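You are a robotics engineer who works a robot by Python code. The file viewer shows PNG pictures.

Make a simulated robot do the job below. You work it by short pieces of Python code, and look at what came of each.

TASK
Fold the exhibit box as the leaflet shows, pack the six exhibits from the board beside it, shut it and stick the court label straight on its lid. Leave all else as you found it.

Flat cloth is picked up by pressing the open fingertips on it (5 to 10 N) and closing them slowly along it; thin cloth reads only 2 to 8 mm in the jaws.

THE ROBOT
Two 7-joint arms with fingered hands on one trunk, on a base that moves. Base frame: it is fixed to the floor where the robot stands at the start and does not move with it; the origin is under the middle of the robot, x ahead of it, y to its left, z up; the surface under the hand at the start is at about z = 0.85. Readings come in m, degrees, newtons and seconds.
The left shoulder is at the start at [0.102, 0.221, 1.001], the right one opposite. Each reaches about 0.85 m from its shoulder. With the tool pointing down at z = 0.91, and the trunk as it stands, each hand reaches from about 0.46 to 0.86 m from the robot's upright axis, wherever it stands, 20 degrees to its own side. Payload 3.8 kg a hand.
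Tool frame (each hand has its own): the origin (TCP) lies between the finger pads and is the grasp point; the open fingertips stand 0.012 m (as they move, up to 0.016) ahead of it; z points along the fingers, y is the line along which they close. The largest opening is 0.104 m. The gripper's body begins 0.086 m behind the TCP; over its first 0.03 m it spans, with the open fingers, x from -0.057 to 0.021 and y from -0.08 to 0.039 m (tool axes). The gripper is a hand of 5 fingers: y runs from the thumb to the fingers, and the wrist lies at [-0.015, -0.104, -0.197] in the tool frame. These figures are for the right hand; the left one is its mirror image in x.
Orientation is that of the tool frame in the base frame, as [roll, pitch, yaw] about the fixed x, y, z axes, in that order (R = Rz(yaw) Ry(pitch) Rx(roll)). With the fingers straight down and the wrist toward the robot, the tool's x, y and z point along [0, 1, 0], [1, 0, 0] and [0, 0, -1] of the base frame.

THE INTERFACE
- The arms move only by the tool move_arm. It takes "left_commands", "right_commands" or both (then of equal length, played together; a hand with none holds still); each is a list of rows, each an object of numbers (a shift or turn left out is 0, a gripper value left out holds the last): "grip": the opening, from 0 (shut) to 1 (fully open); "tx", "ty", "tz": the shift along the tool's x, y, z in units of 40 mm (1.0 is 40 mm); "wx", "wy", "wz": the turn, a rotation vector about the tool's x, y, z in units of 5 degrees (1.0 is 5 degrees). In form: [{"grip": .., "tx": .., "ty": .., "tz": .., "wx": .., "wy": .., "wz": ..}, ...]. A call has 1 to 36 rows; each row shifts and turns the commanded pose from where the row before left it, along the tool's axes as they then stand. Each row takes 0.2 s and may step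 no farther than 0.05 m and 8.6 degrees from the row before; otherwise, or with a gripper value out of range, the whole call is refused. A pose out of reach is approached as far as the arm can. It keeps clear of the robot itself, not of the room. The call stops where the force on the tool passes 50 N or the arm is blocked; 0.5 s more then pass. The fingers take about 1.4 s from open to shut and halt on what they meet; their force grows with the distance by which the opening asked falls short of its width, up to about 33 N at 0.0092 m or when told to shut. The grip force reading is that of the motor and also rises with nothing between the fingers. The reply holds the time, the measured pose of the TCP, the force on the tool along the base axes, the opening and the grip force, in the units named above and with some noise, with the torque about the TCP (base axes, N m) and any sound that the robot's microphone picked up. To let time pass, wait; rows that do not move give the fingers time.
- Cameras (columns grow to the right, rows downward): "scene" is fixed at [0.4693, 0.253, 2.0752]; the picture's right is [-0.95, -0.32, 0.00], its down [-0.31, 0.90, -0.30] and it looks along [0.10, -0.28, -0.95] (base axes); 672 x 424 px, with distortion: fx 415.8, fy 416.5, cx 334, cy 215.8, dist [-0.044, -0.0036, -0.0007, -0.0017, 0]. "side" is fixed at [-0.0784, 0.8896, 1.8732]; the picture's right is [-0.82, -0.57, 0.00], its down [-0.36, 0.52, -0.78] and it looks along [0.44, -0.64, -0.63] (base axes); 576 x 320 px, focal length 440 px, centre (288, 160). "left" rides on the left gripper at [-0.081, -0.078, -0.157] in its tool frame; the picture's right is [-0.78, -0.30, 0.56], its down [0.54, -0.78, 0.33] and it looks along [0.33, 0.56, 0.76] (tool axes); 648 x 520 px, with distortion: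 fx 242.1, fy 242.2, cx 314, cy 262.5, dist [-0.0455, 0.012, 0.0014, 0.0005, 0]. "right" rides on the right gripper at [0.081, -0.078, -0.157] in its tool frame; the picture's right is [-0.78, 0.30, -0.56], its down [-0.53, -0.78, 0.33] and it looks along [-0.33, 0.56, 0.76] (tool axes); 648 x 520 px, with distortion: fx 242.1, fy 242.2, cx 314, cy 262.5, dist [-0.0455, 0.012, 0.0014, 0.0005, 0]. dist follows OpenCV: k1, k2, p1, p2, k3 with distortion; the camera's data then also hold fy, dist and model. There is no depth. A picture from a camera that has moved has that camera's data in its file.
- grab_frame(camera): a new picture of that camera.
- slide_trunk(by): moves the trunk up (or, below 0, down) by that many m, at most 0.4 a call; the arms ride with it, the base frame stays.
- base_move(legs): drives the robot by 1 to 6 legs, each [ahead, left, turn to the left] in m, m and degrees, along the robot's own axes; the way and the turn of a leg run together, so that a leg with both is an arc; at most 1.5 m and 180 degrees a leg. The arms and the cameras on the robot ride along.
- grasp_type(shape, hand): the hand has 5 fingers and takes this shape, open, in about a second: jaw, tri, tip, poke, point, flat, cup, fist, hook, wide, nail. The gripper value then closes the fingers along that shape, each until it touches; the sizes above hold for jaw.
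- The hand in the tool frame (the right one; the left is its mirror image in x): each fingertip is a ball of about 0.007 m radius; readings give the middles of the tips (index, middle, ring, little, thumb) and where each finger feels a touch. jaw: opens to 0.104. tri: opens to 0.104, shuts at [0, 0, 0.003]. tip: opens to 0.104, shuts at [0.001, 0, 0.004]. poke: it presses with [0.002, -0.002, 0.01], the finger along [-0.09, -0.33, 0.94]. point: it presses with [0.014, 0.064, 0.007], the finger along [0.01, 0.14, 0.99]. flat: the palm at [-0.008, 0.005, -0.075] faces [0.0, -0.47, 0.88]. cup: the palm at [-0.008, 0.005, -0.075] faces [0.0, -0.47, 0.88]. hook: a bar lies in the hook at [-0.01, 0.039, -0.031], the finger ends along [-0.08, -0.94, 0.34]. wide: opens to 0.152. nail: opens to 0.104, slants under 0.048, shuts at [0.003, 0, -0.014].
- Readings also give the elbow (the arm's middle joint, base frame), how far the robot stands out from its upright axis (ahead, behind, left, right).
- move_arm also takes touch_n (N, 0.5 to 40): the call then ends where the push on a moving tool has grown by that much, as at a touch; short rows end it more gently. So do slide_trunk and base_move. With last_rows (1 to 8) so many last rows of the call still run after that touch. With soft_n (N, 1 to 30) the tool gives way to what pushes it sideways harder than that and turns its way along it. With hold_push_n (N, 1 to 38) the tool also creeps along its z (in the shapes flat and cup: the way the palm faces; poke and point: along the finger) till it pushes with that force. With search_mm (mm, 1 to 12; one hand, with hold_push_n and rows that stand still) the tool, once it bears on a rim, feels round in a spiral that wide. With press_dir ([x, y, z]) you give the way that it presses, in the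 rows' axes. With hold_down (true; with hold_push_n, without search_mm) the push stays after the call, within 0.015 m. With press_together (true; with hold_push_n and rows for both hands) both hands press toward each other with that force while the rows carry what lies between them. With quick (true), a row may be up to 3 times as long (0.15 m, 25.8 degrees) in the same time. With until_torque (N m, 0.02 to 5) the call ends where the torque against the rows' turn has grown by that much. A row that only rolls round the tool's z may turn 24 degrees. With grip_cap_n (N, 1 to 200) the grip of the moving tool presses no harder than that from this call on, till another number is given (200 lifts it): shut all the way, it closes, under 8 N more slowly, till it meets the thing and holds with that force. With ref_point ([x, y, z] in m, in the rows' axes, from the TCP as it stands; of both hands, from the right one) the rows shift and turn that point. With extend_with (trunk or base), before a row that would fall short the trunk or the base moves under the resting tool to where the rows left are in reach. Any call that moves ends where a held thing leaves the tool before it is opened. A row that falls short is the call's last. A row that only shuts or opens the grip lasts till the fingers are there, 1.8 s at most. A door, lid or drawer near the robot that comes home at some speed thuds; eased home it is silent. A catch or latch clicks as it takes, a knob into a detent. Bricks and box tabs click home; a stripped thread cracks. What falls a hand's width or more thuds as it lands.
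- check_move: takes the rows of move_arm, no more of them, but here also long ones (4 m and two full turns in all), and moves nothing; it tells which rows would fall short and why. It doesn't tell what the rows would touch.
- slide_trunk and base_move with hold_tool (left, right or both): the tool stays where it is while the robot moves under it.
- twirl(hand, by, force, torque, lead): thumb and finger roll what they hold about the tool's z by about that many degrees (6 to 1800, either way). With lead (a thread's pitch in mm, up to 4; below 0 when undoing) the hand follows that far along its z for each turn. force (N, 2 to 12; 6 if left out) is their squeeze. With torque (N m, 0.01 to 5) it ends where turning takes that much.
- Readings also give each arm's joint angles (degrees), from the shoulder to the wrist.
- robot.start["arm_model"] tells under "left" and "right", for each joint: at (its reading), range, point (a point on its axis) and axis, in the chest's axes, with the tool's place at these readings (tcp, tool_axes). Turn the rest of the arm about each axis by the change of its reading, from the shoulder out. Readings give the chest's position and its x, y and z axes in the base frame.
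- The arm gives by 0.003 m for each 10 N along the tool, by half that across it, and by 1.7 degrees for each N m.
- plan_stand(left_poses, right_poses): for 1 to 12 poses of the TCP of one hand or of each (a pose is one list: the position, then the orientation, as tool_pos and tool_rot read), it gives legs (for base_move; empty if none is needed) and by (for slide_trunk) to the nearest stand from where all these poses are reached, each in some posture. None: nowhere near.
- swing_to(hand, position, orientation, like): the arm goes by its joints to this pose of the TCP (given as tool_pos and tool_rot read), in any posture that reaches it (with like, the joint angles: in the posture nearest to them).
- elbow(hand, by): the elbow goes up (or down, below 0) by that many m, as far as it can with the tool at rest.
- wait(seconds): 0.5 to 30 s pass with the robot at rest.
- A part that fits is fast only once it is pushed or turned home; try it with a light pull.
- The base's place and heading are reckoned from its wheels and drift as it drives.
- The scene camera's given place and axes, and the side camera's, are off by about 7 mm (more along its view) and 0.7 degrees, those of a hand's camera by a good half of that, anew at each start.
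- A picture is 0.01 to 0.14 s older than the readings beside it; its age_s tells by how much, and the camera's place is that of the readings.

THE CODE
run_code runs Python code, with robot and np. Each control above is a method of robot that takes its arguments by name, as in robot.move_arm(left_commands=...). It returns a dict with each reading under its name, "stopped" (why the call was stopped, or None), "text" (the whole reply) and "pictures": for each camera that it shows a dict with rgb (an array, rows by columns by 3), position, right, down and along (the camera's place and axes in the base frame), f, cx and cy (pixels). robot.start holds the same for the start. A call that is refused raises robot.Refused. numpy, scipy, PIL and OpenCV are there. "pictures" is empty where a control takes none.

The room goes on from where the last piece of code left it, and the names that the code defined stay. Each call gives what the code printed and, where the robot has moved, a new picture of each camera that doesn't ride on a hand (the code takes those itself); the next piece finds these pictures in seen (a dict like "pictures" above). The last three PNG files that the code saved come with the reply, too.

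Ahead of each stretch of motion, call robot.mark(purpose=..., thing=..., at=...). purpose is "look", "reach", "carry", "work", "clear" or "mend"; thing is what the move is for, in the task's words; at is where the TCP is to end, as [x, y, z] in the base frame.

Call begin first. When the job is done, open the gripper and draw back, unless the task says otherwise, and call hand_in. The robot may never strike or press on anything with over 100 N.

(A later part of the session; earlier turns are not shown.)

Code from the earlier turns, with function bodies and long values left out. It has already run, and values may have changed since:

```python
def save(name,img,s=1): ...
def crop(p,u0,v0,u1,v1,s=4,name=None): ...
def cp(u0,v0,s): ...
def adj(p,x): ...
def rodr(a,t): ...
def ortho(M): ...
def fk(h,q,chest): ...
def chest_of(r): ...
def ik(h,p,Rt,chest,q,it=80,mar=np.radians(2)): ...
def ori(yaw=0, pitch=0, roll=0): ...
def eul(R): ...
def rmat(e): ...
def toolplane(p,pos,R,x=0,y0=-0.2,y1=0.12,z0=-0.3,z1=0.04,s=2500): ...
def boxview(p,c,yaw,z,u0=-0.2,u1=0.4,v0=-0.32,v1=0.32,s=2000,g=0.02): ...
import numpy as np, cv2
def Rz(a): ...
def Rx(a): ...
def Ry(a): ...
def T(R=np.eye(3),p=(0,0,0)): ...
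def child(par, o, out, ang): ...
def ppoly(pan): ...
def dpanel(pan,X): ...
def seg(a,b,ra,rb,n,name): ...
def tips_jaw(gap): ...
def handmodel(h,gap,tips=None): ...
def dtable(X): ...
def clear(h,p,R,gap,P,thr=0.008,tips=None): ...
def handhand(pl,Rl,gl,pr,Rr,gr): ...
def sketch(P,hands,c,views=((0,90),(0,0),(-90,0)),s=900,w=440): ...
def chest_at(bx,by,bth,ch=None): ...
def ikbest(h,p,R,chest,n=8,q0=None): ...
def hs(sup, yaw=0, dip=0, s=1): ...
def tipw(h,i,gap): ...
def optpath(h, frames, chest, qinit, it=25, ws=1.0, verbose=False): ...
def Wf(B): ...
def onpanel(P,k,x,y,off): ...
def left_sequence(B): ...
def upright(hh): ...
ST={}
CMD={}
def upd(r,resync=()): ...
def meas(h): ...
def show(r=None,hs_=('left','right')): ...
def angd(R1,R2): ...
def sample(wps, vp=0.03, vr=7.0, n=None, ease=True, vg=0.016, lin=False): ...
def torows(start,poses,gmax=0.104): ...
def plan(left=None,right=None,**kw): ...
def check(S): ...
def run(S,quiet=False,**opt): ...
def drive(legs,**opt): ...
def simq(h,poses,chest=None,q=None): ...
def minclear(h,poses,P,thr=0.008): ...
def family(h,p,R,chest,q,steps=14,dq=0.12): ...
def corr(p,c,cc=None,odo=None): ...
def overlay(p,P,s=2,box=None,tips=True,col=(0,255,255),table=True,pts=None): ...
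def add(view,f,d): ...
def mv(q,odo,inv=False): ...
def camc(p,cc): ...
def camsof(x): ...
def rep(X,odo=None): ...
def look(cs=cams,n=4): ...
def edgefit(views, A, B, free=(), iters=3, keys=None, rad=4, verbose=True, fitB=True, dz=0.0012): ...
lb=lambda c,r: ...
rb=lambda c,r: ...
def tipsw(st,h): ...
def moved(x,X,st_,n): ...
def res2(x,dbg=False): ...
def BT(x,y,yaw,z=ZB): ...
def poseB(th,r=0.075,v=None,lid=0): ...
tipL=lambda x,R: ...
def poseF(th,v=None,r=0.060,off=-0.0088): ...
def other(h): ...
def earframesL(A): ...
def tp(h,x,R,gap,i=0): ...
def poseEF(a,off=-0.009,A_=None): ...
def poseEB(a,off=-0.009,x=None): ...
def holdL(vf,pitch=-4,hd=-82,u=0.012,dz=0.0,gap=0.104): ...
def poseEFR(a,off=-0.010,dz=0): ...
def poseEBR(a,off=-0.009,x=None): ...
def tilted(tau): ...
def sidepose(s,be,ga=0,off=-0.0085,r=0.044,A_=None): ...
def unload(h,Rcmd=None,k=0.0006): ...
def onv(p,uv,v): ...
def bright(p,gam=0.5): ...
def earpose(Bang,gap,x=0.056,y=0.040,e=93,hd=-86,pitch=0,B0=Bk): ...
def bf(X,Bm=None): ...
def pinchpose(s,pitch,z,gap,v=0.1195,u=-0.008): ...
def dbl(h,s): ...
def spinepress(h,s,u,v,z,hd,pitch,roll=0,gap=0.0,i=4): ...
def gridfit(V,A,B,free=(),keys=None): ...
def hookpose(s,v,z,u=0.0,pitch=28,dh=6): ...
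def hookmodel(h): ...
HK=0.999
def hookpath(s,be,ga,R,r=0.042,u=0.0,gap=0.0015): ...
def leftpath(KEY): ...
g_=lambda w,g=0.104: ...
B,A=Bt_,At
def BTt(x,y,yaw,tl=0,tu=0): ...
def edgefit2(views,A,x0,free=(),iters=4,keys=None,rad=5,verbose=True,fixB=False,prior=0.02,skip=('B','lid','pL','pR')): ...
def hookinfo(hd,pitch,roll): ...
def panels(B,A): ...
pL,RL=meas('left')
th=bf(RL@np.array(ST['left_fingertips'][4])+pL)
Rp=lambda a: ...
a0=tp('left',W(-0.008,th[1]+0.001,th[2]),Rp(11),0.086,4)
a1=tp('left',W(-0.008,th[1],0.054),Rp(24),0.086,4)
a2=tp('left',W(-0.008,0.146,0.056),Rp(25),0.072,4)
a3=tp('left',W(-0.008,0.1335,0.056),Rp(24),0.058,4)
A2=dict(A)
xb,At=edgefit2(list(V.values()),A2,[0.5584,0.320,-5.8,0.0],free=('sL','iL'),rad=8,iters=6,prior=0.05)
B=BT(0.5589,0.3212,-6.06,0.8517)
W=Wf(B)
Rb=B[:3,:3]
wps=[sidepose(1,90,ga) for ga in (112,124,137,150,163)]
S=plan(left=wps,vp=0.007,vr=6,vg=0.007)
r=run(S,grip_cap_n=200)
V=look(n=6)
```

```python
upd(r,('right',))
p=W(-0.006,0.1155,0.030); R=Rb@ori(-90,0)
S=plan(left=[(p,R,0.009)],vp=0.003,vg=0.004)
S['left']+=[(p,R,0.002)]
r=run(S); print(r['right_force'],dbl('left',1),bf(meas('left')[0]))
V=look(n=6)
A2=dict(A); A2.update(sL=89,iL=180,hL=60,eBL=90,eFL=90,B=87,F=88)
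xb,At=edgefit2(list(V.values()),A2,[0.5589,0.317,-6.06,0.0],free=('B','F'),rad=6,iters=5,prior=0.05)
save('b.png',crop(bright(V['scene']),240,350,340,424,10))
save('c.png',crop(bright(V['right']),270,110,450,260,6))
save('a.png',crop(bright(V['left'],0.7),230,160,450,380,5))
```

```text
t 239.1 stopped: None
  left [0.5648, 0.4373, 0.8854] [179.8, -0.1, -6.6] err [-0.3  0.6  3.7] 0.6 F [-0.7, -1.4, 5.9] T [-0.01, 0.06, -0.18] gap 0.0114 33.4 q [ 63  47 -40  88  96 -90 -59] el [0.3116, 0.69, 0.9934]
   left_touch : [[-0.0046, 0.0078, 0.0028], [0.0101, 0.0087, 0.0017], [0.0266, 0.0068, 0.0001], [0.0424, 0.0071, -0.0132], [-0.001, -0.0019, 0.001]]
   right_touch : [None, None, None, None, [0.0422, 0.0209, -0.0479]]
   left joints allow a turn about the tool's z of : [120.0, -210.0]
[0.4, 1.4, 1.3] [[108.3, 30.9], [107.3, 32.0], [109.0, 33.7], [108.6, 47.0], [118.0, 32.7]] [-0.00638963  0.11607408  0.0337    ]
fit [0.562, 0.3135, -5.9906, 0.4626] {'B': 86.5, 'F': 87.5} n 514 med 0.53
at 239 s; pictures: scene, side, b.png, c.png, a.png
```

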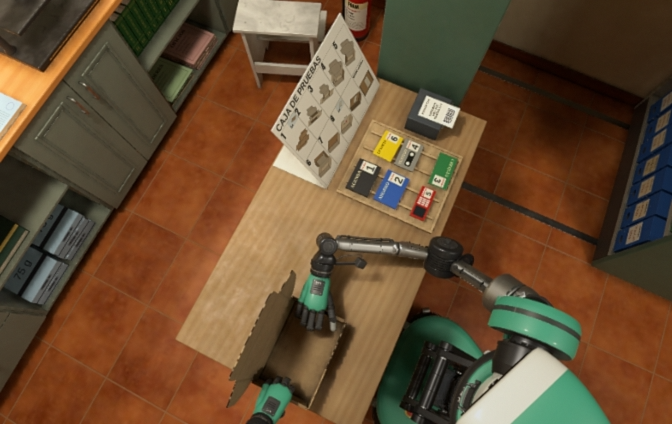

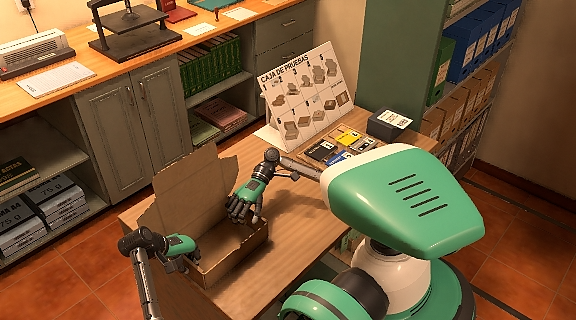

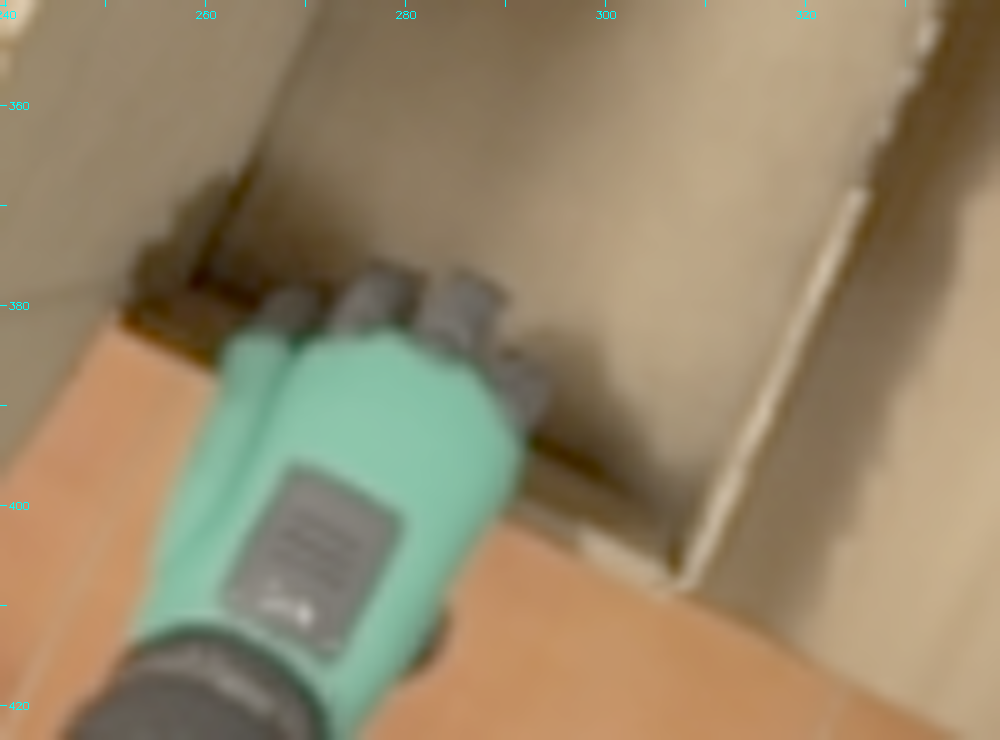

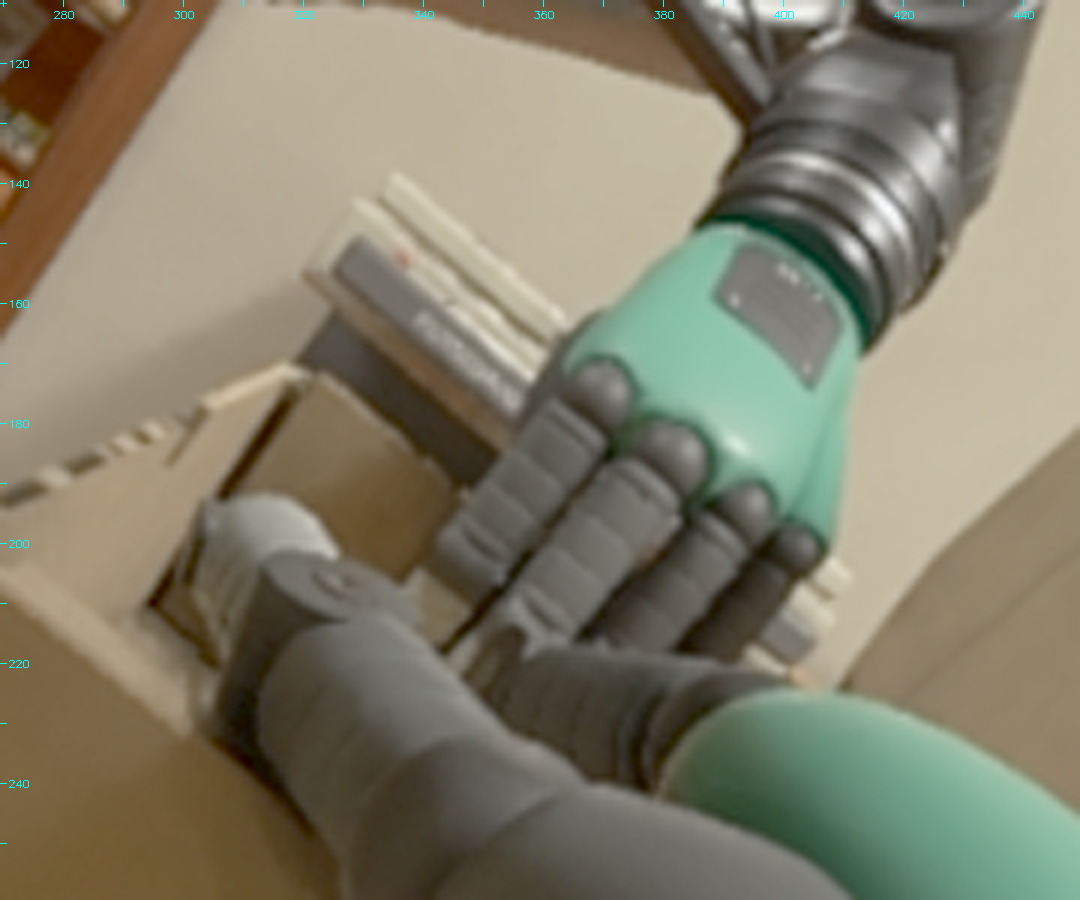

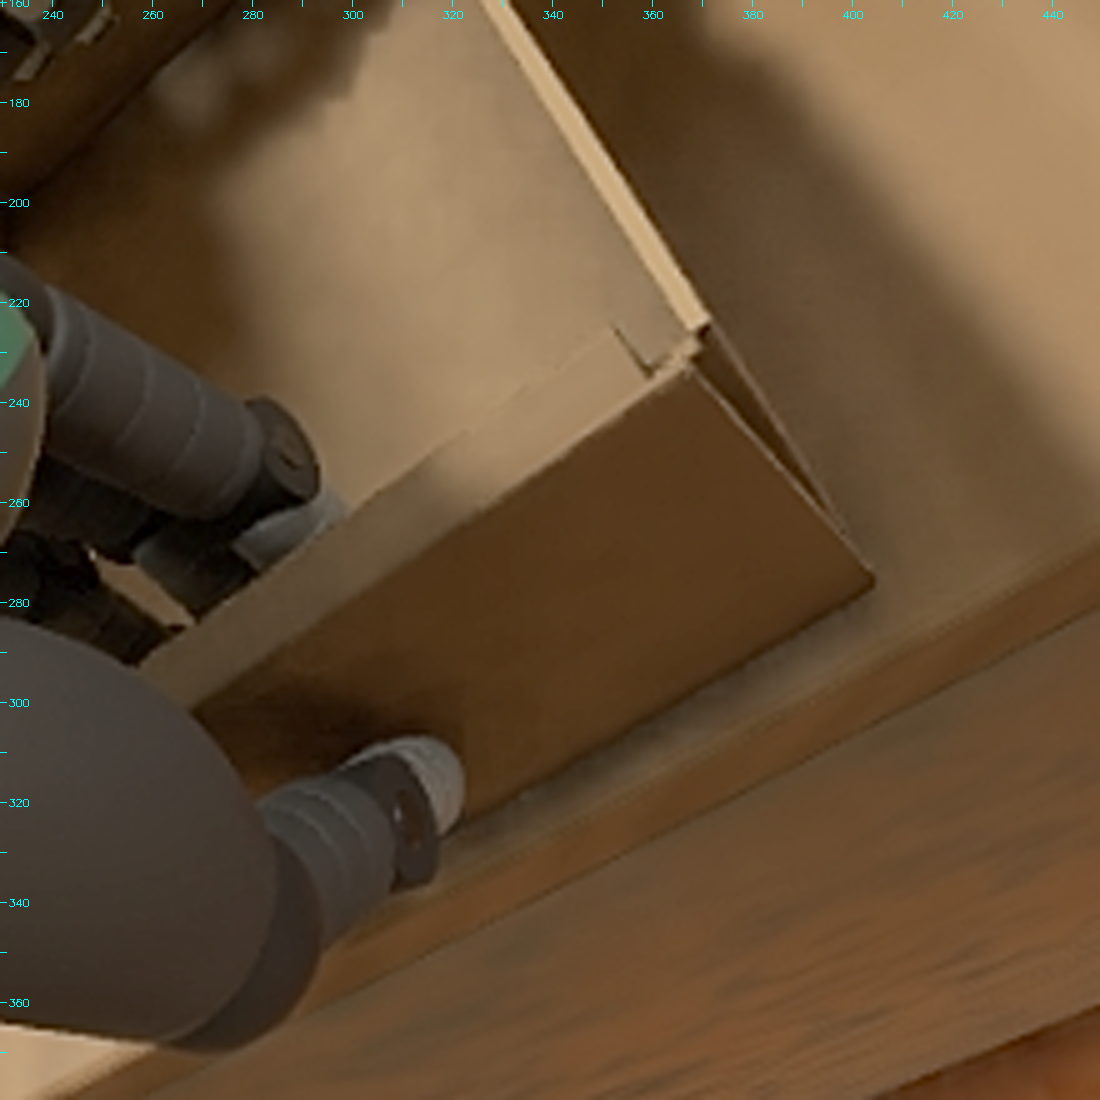

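```python
B=BT(0.562,0.3137,-6.0,0.8517); W=Wf(B); Rb=B[:3,:3]
print(dbl('left',1))
A.update(sL=90,iL=180,hL=58,eBL=90,eFL=90,B=86.5,F=87.5)
P=panels(B,A); PL=(*meas('left'),0.011)
TH=np.array([0.0494,0.0493,-0.0432])
def thumbpose(u,v,z,hd,pitch,roll=0):
    R=Rb@ori(hd,pitch,roll); return (W(u,v,z)-R@TH,R,HK)
ch=chest_of(ST)
for hd in (0,15,30):
  for pitch in (5,15):
    for roll in (0,-15,15):
        ps=thumbpose(-0.052,0.1195,0.0835,hd,pitch,roll)
        cl=[c for c in clear('right',*ps,P,0.008) if not(c[2]=='thumb' and c[1] in('pL','iL','sL','eFL'))]
        o=simq('right',sample([(*meas('right'),0),(meas('right')[0]+[0,0.01,0.07],meas('right')[1],0),(ps[0]+[0,0,0.06],ps[1],0),(ps[0],ps[1],0)]))
        print(hd,pitch,roll,np.round(bf(ps[0]),3),handhand(*PL,*ps),cl[:2],o[-1][0],max(x[1] for x in o))
```

```text
[[115.5, 30.9], [114.4, 32.0], [116.1, 33.7], [115.7, 47.0], [125.1, 32.7]]
0 5 0 [-0.097  0.07   0.036] (11.2, 'index', 'index1') [(-2.1, 'F', 'little3'), (4.6, 'F', 'index3')] [  70   -3  -73  102   17 -108   77] 0.2
0 5 -15 [-0.099  0.061  0.05 ] (10.5, 'index', 'index1') [(4.0, 'F', 'index3'), (5.6, 'F', 'ring3')] [  95   -7  -89   93   43 -110   87] 0.2
0 5 15 [-0.096  0.083  0.025] (10.4, 'index', 'index1') [(-1.1, 'F', 'little3'), (5.0, 'F', 'index3')] [ 59   2 -67 108  10 -97  79] 0.2
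0 15 0 [-0.088  0.07   0.029] (11.9, 'index', 'index1') [(1.5, 'F', 'little3'), (6.2, 'F', 'thumb')] [  60   -4  -72  104   -4 -106   71] 0.2
0 15 -15 [-0.092  0.061  0.043] (12.7, 'index', 'index1') [(6.2, 'F', 'little3'), (7.0, 'F', 'thumb')] [  98   -8  -96   96   38 -109   94] 0.2
0 15 15 [-0.086  0.083  0.018] (9.4, 'index', 'index2') [(3.8, 'F', 'little1'), (4.7, 'F', 'thumb')] [ 50   1 -67 110  -7 -91  73] 0.2
15 5 0 [-0.083  0.06   0.036] (1.6, 'index', 'index1') [] [ 69   5 -70 106  22 -97  64] 0.2
15 5 -15 [-0.082  0.051  0.05 ] (1.6, 'index', 'index1') [] [  77   -2  -75  100   21 -108   60] 0.2
15 5 15 [-0.085  0.073  0.025] (0.5, 'index', 'index1') [] [ 61  10 -65 110  23 -84  66] 0.2
15 15 0 [-0.074  0.062  0.029] (2.3, 'index', 'index1') [(7.0, 'F', 'thumb')] [ 60   5 -69 110   4 -93  60] 0.2
15 15 -15 [-0.076  0.052  0.043] (3.8, 'index', 'index1') [(7.5, 'F', 'thumb')] [  68   -1  -75  105    4 -105   58] 0.2
15 15 15 [-0.075  0.076  0.018] (-0.6, 'index', 'index2') [(5.0, 'F', 'thumb')] [ 52   9 -63 112   7 -78  62] 0.2
30 5 0 [-0.067  0.054  0.036] (-8.1, 'index', 'index1') [] [ 70  10 -68 106  30 -85  49] 0.2
30 5 -15 [-0.063  0.045  0.05 ] (-7.6, 'index', 'index1') [] [ 76   5 -73 104  25 -95  46] 0.2
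30 5 15 [-0.072  0.066  0.025] (-9.5, 'index', 'index1') [] [ 64  14 -63 107  37 -73  49] 0.2
30 15 0 [-0.059  0.058  0.029] (-7.9, 'index', 'index2') [(8.0, 'F', 'thumb')] [ 60  12 -66 111  16 -79  47] 0.2
30 15 -15 [-0.057  0.048  0.043] (-5.3, 'index', 'index1') [] [ 67   7 -72 109   9 -91  46] 0.2
30 15 15 [-0.063  0.071  0.018] (-10.7, 'index', 'index2') [(6.2, 'F', 'thumb')] [ 55  15 -60 110  25 -66  46] 0.2
at 239 s; pictures: none, as the robot has not moved
```

```python
pR,RR=meas('right'); print(bf(pR),CMD['right'][2])
tg=thumbpose(-0.050,0.1195,0.0865,3,9,-8)
wps=[(pR+Rb@[0,0.006,0.03],RR,HK),(W(-0.02,-0.085,0.085),Rb@ori(75,22),HK),(W(-0.07,0.0,0.095),Rb@ori(25,12,-5),HK),(tg[0]+Rb@[-0.002,-0.004,0.035],tg[1],HK),tg+(0.4,)]
tst=sample([(pR,RR,HK)]+wps,vp=0.008,vr=3)
tst=[g_(w,HK) for w in tst]
print(minclear('right',tst[3:],P,0.01))
print(min(handhand(*PL,*w) for w in tst))
S=plan(right=[g_(w,CMD['right'][2]) for w in wps],vp=0.03); check(S)
for x in simq('right',S['right'])[::4]: print(x)
save('a.png',sketch(P,[('left',)+PL,('right',)+tg],W(-0.05,0.09,0.08),s=1500,w=520))
```

```text
[-0.00257599 -0.10464251  0.0202    ] 0.094
[(2.1, 47, 'iL', 'thumb'), (2.1, 47, 'pL', 'thumb'), (6.4, 47, 'F', 'little3'), (6.5, 47, 'sL', 'thumb'), (8.1, 47, 'eFL', 'thumb'), (9.5, 43, 'F', 'index3')]
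(8.2, 'index', 'index1')
check 21 rows: every row is in reach
right fingertips at the last pose, as now bent (base frame): [[0.504, 0.396, 0.916], [0.507, 0.377, 0.913], [0.499, 0.36, 0.919], [0.487, 0.345, 0.934], [0.524, 0.439, 0.935]]
(array([ 61,  22, -37,  70, 106, -86, -70]), np.float64(0.2), np.float64(0.0), array([ 0.27, -0.05,  0.95]))
(array([ 58,  32, -37,  97,  92, -68, -39]), np.float64(0.0), np.float64(0.0), array([ 0.24, -0.09,  0.95]))
(array([ 59,  34, -45, 118,  57, -65,   7]), np.float64(0.0), np.float64(0.0), array([ 0.24, -0.1 ,  0.95]))
(array([ 66,  18, -58, 121,  26, -91,  43]), np.float64(0.0), np.float64(0.0), array([ 0.29, -0.02,  0.95]))
(array([  81,   -3,  -76,  102,   23, -112,   74]), np.float64(0.1), np.float64(0.0), array([0.33, 0.08, 1.01]))
(array([  78,   -3,  -79,  100,   20, -110,   77]), np.float64(0.0), np.float64(0.0), array([0.33, 0.08, 1.  ]))
at 239 s; pictures: scene, side, a.png
```

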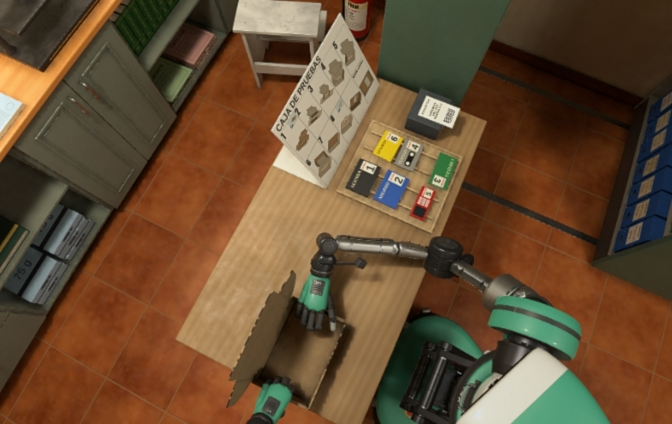

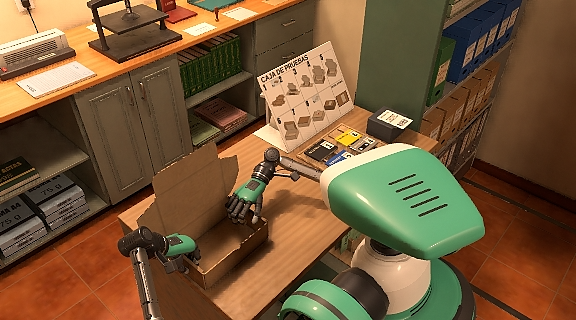

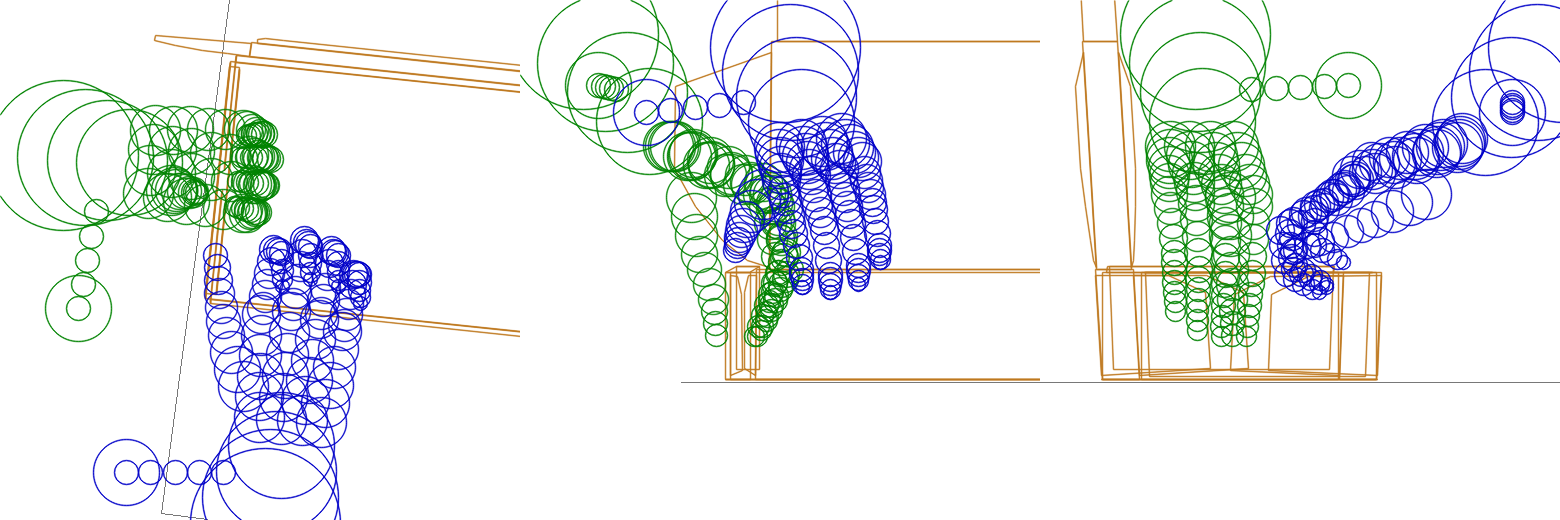

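```python
tg=thumbpose(-0.051,0.1195,0.0865,2,9,-6)
wps[-2]=(tg[0]+Rb@[-0.002,-0.004,0.035],tg[1],HK); wps[-1]=(tg[0]+[0,0,0.006],tg[1],HK,0.5)
S=plan(right=[g_(w) for w in wps],vp=0.03); check(S)
robot.mark(purpose='reach',thing='spine of the left side wall',at=[float(x) for x in tg[0]])
r=run(S,grip_cap_n=200); print(r['left_force'],dbl('left',1))
pR,RR=meas('right'); print(bf(np.array(r['right_fingertips'])@RR.T+pR))
V=look(n=6)
save('b.png',crop(bright(V['scene']),240,330,360,424,9))
save('c.png',crop(bright(V['right']),220,130,420,330,5))
save('a.png',crop(bright(V['left'],0.7),230,120,450,340,5))
```

```text
check 20 rows: every row is in reach
right fingertips at the last pose, as now bent (base frame): [[0.503, 0.396, 0.92], [0.505, 0.378, 0.916], [0.497, 0.361, 0.922], [0.484, 0.345, 0.936], [0.523, 0.439, 0.941]]
t 243.6 stopped: None
  right [0.4765, 0.3876, 0.898] [170.8, 5.7, 85.1] err [-0.9  0.3 -1.2] 0.3 F [-0.2, -0.2, -0.2] T [-0.01, 0.03, -0.02] gap 0.0399 0.1 q [  82   -2  -82  101   25 -108   83] el [0.3335, 0.0781, 1.0155]
   left_touch : [[-0.0065, 0.0073, 0.0032], [0.0119, 0.0073, 0.002], [0.0274, 0.0069, 0.0004], [0.0401, 0.0072, -0.012], [-0.0003, -0.0021, 0.0013]]
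   right joints allow a turn about the tool's z of : [60.0, -180.0]
[-0.5, -1.2, 5.3] [[116.2, 30.7], [116.0, 31.9], [116.3, 33.5], [115.9, 45.9], [125.5, 32.6]]
[[-0.06289137  0.07557641  0.06735757]
 [-0.05761215  0.05696937  0.06320453]
 [-0.06462076  0.03875957  0.07042829]
 [-0.07604435  0.02098     0.08482442]
 [-0.05337988  0.11995199  0.08916927]]
at 244 s; pictures: scene, side, b.png, c.png, a.png
```

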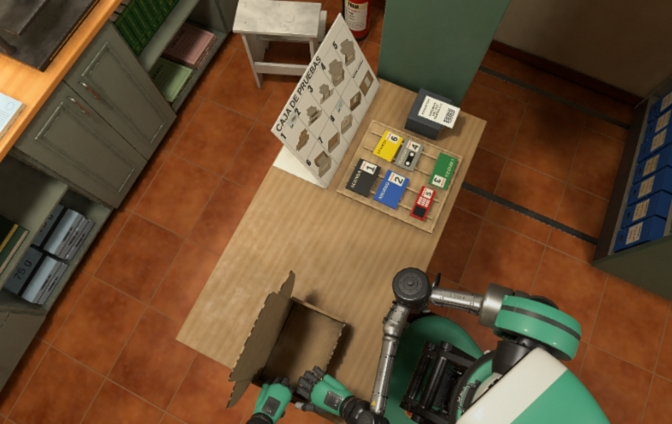

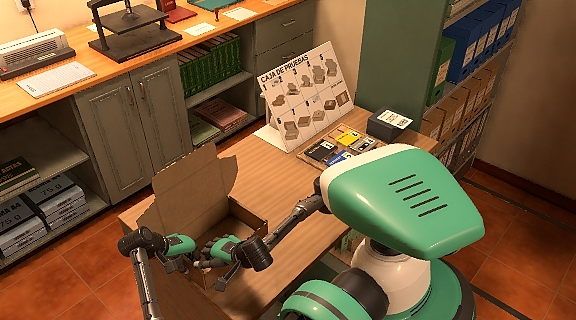

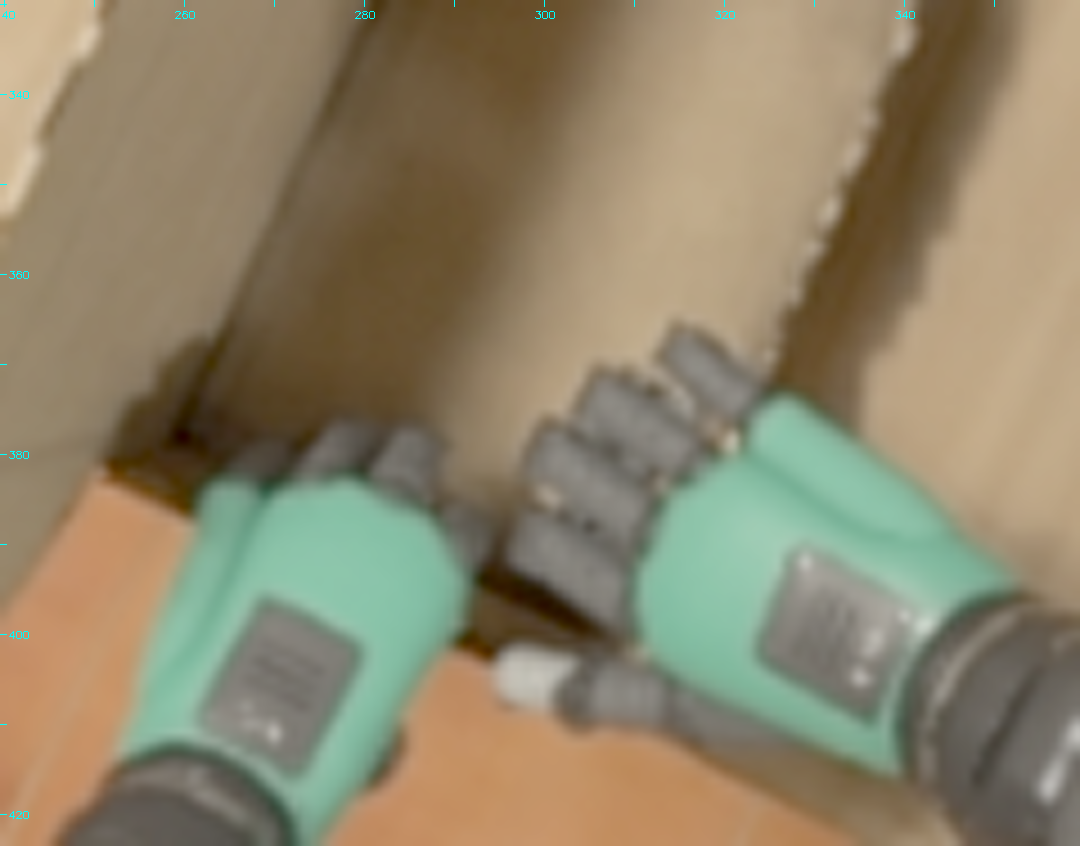

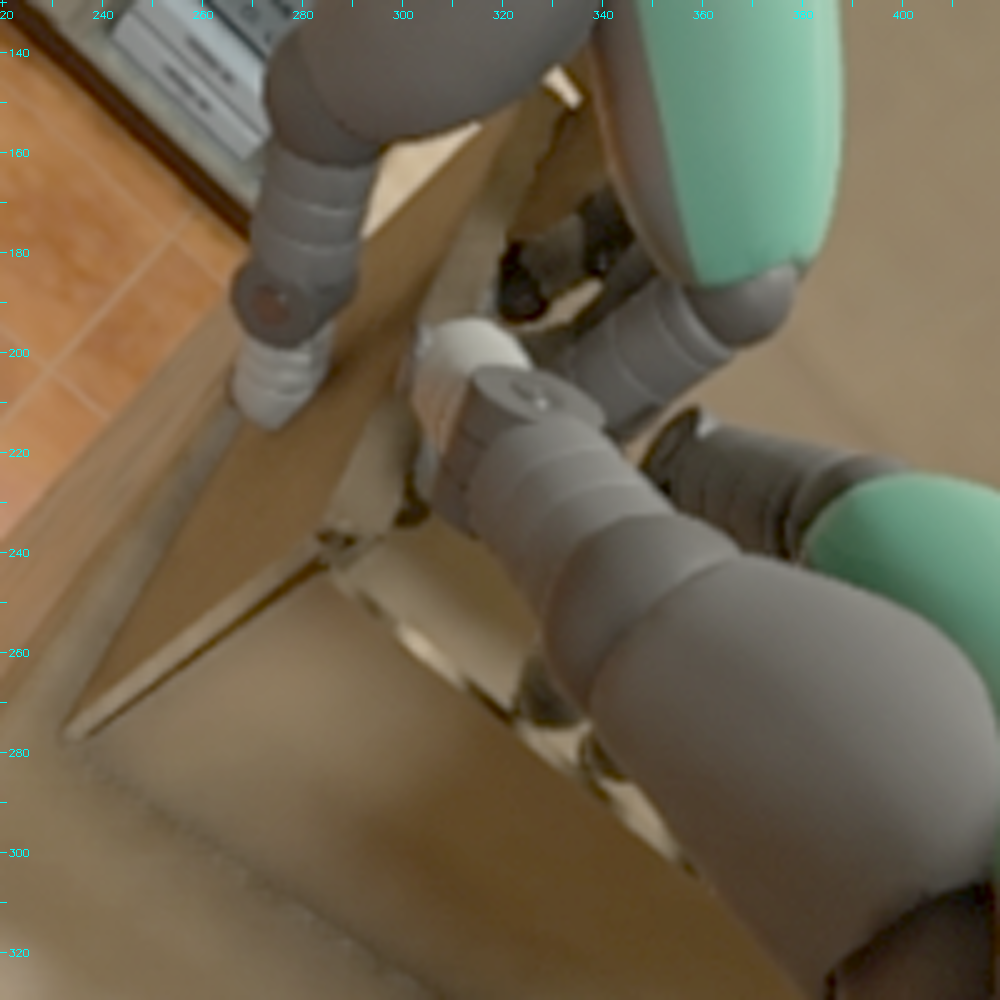

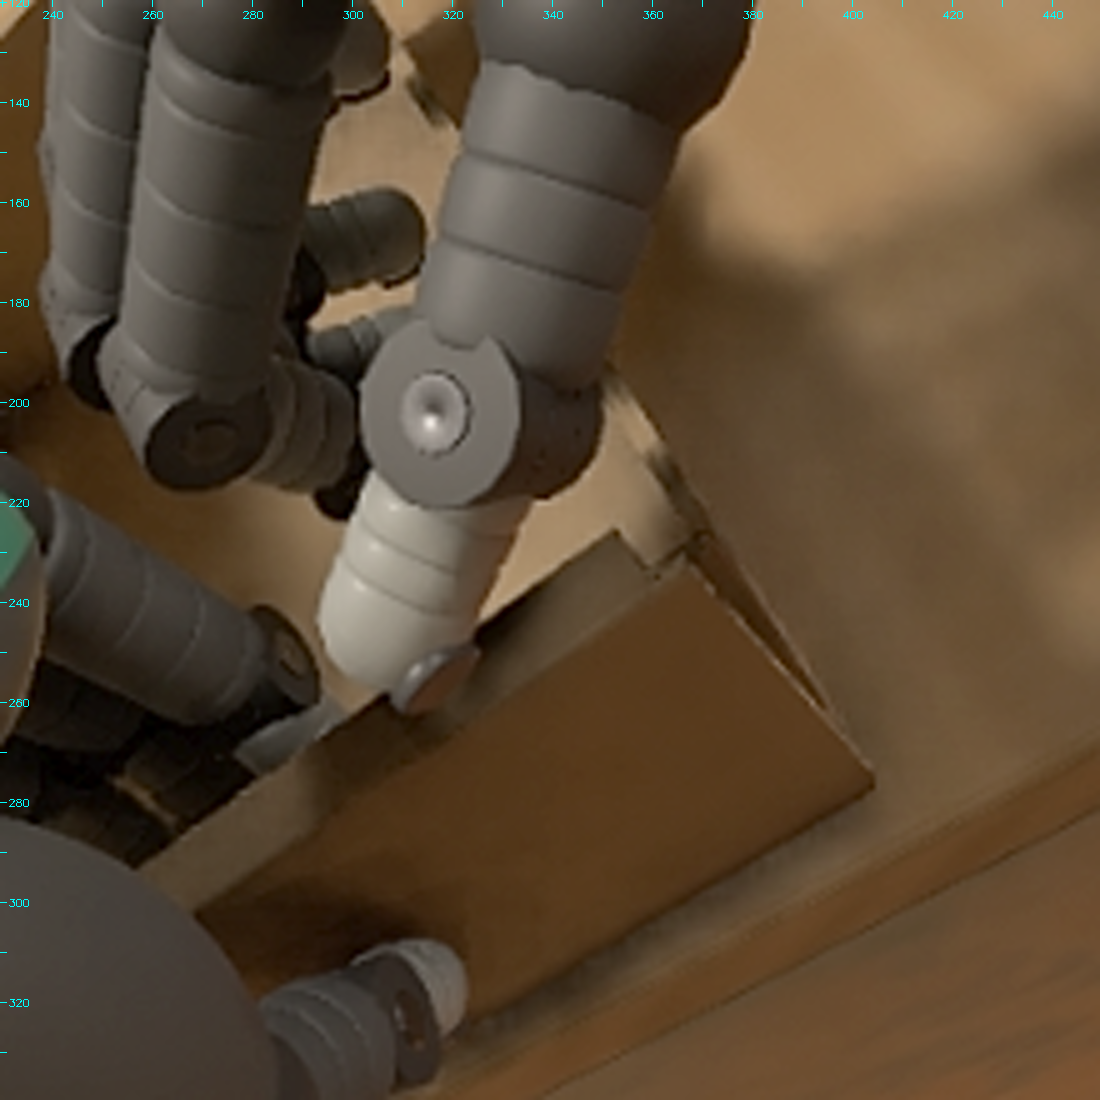

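```python
import inspect
V=look(['scene','side','left','right'],1)
for c in V: print(c,V[c]['rgb'].shape)
from PIL import Image
a=np.hstack([V['left']['rgb'],V['right']['rgb']])
save('h.png',a)
save('s.png',crop(V['side'],60,40,360,260,4))
print(ST.keys())
print(CMD)
```

```text
scene (424, 672, 3)
side (320, 576, 3)
left (520, 648, 3)
right (520, 648, 3)
dict_keys(['stopped', 'text', 'time_s', 'left_tool_pos', 'left_tool_rot', 'left_force', 'left_ft_torque', 'left_finger_gap', 'left_gripper_force', 'left_shape', 'left_fingertips', 'left_touch', 'left_joint angles', 'left_elbow', 'right_tool_pos', 'right_tool_rot', 'right_force', 'right_ft_torque', 'right_finger_gap', 'right_gripper_force', 'right_shape', 'right_fingertips', 'right_joint angles', 'right_elbow', "right joints allow a turn about the tool's z of", 'trunk travel left (down, up)', 'robot x, y, heading', 'stands out', 'chest position', 'chest axes'])
{'left': [array([0.56512685, 0.43668799, 0.8817    ]), array([[ 0.99441189, -0.10556987,  0.        ],
       [-0.10556987, -0.99441189,  0.        ],
       [ 0.        ,  0.        , -1.        ]]), 0.002], 'right': [array([0.47735279, 0.38734616, 0.89915352]), array([[ 0.08568636,  0.98528238,  0.14790698],
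       [ 0.99095864, -0.06889766, -0.11512638],
       [-0.10324154,  0.15643447, -0.98227768]]), np.float64(0.104)]}
at 244 s; pictures: h.png, s.png
```

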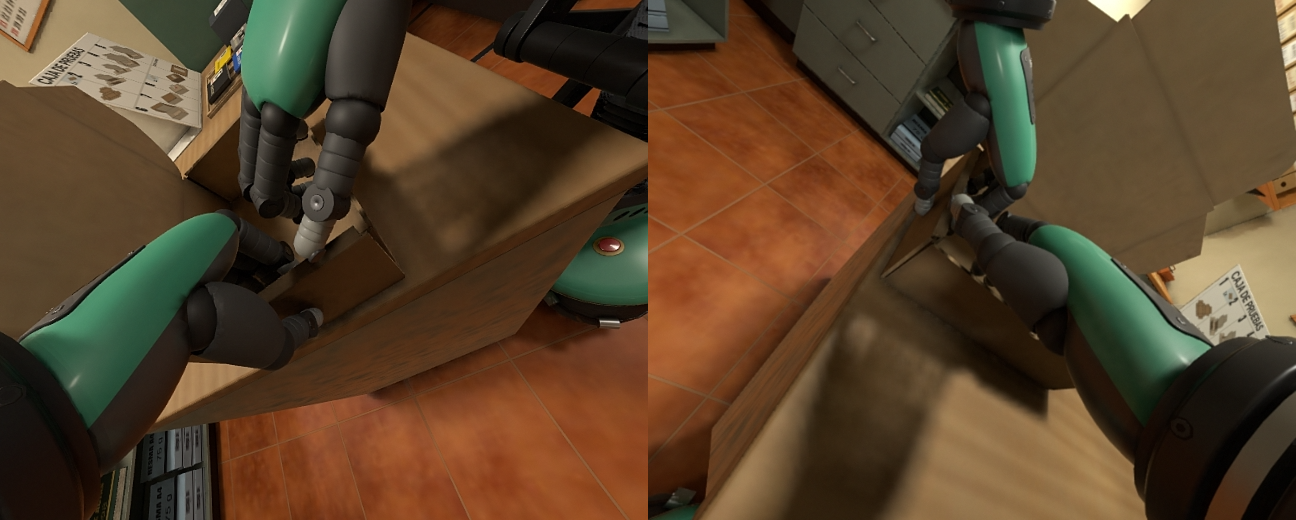

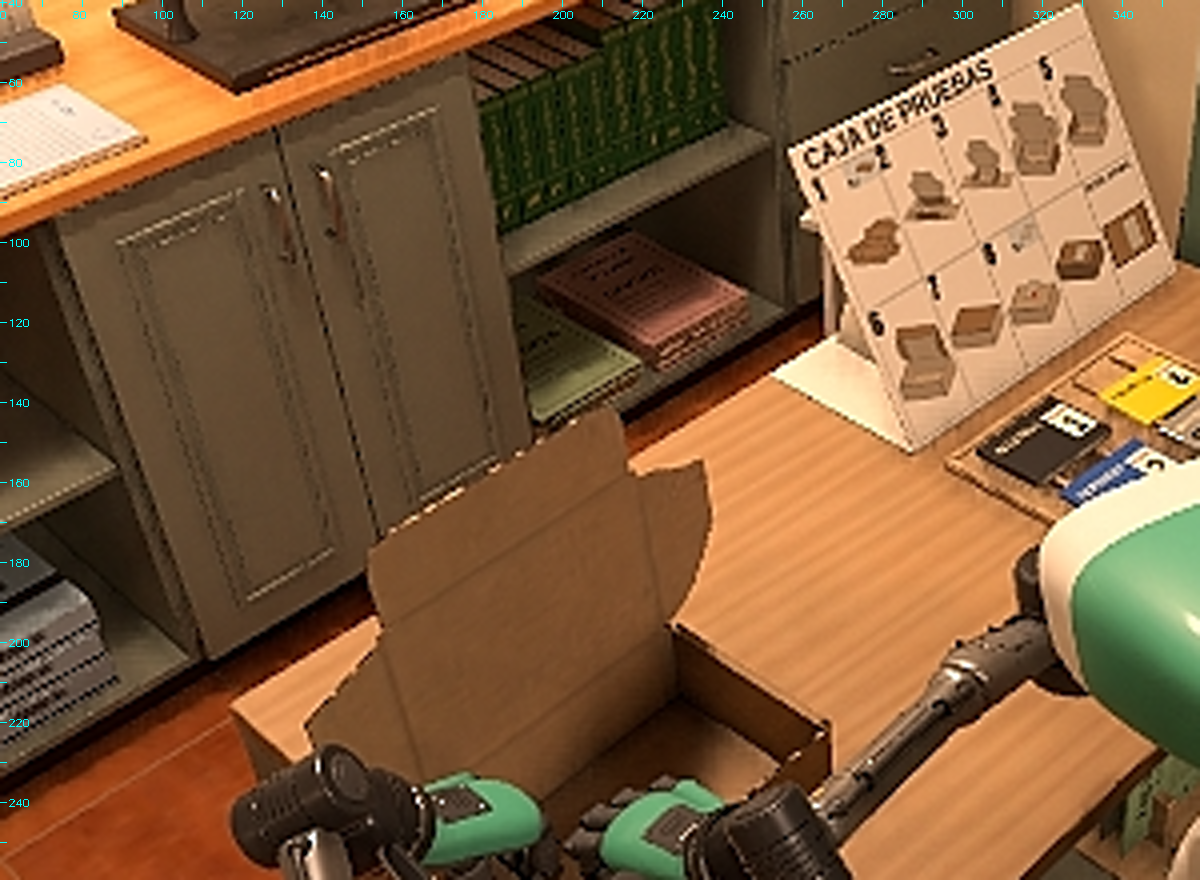

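```python
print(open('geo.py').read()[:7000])
show()
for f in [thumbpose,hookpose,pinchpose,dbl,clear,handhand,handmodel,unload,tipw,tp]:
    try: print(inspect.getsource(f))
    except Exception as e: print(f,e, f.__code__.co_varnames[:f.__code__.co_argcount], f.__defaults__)
save('h.png',np.hstack([crop(bright(V['left'],0.6),230,170,420,360,4),crop(bright(V['right'],0.6),220,130,410,320,4)]))
```

```text
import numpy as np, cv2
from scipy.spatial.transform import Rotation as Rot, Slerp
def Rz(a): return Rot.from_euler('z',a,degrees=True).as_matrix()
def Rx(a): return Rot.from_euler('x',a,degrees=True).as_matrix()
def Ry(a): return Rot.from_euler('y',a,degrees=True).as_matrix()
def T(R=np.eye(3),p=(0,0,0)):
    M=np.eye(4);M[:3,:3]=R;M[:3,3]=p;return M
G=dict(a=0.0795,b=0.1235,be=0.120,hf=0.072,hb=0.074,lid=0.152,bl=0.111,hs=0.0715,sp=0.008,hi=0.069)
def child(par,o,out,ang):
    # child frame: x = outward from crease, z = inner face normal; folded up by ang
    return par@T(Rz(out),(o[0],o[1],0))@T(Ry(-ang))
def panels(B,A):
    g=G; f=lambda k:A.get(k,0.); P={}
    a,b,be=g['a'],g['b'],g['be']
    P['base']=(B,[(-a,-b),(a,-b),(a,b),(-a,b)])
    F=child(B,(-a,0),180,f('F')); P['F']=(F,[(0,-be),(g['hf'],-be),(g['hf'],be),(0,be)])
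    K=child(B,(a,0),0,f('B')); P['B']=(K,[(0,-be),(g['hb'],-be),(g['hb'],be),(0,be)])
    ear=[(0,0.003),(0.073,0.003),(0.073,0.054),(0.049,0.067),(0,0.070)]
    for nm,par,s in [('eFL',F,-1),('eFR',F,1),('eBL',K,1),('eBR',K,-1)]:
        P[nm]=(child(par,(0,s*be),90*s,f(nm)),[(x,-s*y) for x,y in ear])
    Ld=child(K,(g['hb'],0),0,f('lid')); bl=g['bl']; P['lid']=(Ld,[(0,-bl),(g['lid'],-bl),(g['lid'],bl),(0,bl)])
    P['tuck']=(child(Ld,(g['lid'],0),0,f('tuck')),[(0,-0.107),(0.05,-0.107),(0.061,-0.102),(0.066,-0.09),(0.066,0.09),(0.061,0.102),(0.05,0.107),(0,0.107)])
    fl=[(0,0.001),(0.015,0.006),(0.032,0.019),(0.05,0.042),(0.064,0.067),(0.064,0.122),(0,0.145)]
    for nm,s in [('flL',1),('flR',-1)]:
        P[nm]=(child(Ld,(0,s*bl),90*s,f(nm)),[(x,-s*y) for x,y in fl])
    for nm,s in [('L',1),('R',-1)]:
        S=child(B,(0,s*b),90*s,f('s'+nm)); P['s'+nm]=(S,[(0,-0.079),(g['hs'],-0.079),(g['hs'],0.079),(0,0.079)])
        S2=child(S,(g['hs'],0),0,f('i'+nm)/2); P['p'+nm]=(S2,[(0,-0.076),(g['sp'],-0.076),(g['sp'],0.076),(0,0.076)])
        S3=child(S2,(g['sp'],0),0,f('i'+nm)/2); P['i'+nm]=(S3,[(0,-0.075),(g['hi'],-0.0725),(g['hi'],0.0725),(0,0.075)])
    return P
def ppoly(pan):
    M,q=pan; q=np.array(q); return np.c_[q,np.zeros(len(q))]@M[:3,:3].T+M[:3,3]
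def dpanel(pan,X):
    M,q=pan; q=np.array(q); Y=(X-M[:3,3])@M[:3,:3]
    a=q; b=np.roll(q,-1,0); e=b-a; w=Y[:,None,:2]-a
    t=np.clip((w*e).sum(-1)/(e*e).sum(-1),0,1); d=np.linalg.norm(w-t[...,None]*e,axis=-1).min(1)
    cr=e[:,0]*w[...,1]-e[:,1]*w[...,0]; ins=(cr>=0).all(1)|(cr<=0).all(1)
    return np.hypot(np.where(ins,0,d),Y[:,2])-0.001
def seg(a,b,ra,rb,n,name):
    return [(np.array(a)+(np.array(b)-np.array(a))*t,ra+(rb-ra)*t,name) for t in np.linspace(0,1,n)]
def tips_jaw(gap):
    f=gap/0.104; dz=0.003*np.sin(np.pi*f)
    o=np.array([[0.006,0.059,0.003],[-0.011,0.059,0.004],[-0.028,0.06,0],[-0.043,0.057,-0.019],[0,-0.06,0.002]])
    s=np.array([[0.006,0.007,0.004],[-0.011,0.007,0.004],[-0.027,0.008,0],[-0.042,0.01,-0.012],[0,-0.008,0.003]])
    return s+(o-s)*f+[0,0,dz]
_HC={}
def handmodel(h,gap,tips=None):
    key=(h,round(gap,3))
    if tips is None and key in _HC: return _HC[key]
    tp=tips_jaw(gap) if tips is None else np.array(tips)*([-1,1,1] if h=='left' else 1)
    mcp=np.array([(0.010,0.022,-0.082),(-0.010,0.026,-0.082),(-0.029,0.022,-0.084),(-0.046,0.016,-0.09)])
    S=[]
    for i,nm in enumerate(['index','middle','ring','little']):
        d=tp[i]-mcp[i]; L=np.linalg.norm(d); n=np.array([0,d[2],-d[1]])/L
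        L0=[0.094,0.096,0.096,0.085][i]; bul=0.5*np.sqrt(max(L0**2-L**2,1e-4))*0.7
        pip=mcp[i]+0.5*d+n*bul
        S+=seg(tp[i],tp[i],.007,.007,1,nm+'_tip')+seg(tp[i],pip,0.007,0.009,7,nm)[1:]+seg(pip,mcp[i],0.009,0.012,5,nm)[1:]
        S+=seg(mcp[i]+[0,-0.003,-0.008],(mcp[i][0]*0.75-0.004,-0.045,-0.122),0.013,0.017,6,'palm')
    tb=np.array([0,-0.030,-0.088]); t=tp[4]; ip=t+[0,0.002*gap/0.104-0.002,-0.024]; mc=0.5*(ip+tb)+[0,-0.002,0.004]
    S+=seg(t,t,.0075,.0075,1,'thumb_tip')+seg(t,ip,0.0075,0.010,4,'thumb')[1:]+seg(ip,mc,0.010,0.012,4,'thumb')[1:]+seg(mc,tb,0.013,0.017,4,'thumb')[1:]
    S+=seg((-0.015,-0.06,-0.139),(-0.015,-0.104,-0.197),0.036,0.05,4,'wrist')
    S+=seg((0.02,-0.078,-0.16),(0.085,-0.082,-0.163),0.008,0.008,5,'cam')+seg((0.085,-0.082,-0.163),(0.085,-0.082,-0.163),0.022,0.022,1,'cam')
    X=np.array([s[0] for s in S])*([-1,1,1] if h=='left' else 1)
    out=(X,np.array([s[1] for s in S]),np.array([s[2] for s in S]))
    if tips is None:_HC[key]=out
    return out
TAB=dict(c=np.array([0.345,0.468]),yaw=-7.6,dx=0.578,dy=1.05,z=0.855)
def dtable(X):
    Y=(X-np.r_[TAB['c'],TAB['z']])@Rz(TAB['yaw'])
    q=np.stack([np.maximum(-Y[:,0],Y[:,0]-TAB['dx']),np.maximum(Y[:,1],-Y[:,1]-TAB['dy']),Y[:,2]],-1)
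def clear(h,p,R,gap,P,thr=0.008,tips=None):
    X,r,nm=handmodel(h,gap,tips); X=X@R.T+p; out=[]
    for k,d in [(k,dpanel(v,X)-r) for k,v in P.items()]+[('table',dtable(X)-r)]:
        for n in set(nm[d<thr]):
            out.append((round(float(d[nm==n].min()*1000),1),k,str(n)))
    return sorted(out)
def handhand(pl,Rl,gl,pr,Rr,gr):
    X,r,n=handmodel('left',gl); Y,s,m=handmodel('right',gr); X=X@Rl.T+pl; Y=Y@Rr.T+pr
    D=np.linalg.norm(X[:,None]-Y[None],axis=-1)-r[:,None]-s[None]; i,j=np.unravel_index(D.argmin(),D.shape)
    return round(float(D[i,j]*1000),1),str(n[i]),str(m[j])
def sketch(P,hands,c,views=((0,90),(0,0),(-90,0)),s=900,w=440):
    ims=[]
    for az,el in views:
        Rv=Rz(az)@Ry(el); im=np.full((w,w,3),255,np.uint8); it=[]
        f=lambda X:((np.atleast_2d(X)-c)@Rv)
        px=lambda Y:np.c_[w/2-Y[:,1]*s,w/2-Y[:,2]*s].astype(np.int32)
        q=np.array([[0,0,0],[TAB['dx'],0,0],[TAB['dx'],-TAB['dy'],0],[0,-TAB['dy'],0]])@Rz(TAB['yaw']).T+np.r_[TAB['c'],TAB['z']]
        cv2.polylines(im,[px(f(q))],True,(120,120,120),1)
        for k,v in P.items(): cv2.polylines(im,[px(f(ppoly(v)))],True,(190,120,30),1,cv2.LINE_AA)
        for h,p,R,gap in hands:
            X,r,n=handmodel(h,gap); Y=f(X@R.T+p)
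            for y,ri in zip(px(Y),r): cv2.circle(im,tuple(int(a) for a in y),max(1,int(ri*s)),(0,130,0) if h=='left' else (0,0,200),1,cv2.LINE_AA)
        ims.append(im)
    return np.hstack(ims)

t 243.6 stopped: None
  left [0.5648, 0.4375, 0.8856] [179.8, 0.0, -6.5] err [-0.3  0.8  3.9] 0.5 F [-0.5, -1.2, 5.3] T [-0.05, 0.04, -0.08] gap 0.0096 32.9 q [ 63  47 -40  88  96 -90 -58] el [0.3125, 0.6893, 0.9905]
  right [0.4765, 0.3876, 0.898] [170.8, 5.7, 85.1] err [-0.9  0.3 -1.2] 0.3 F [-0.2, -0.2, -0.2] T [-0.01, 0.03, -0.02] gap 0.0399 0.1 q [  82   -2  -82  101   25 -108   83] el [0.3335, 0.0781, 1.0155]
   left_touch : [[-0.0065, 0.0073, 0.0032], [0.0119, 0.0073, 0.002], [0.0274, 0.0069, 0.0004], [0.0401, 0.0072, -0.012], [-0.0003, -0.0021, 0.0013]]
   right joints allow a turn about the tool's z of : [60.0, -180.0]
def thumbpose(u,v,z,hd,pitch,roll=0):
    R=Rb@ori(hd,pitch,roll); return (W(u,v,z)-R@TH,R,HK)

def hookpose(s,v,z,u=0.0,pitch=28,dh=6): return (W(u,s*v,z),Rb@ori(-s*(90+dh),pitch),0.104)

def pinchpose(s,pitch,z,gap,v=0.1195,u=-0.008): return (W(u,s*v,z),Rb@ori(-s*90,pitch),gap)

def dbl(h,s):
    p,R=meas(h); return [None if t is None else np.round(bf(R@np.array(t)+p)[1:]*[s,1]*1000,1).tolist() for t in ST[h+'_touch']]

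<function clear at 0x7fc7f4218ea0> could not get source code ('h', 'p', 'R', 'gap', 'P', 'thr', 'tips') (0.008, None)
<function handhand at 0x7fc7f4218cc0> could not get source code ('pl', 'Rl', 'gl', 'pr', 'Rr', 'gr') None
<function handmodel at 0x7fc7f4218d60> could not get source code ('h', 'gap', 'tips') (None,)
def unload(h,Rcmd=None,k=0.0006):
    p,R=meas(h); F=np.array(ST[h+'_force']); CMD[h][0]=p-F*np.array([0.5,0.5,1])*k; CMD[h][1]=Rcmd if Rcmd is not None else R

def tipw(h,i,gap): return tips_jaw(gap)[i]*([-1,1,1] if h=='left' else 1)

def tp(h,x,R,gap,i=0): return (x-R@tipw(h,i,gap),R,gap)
at 244 s; pictures: h.png
```

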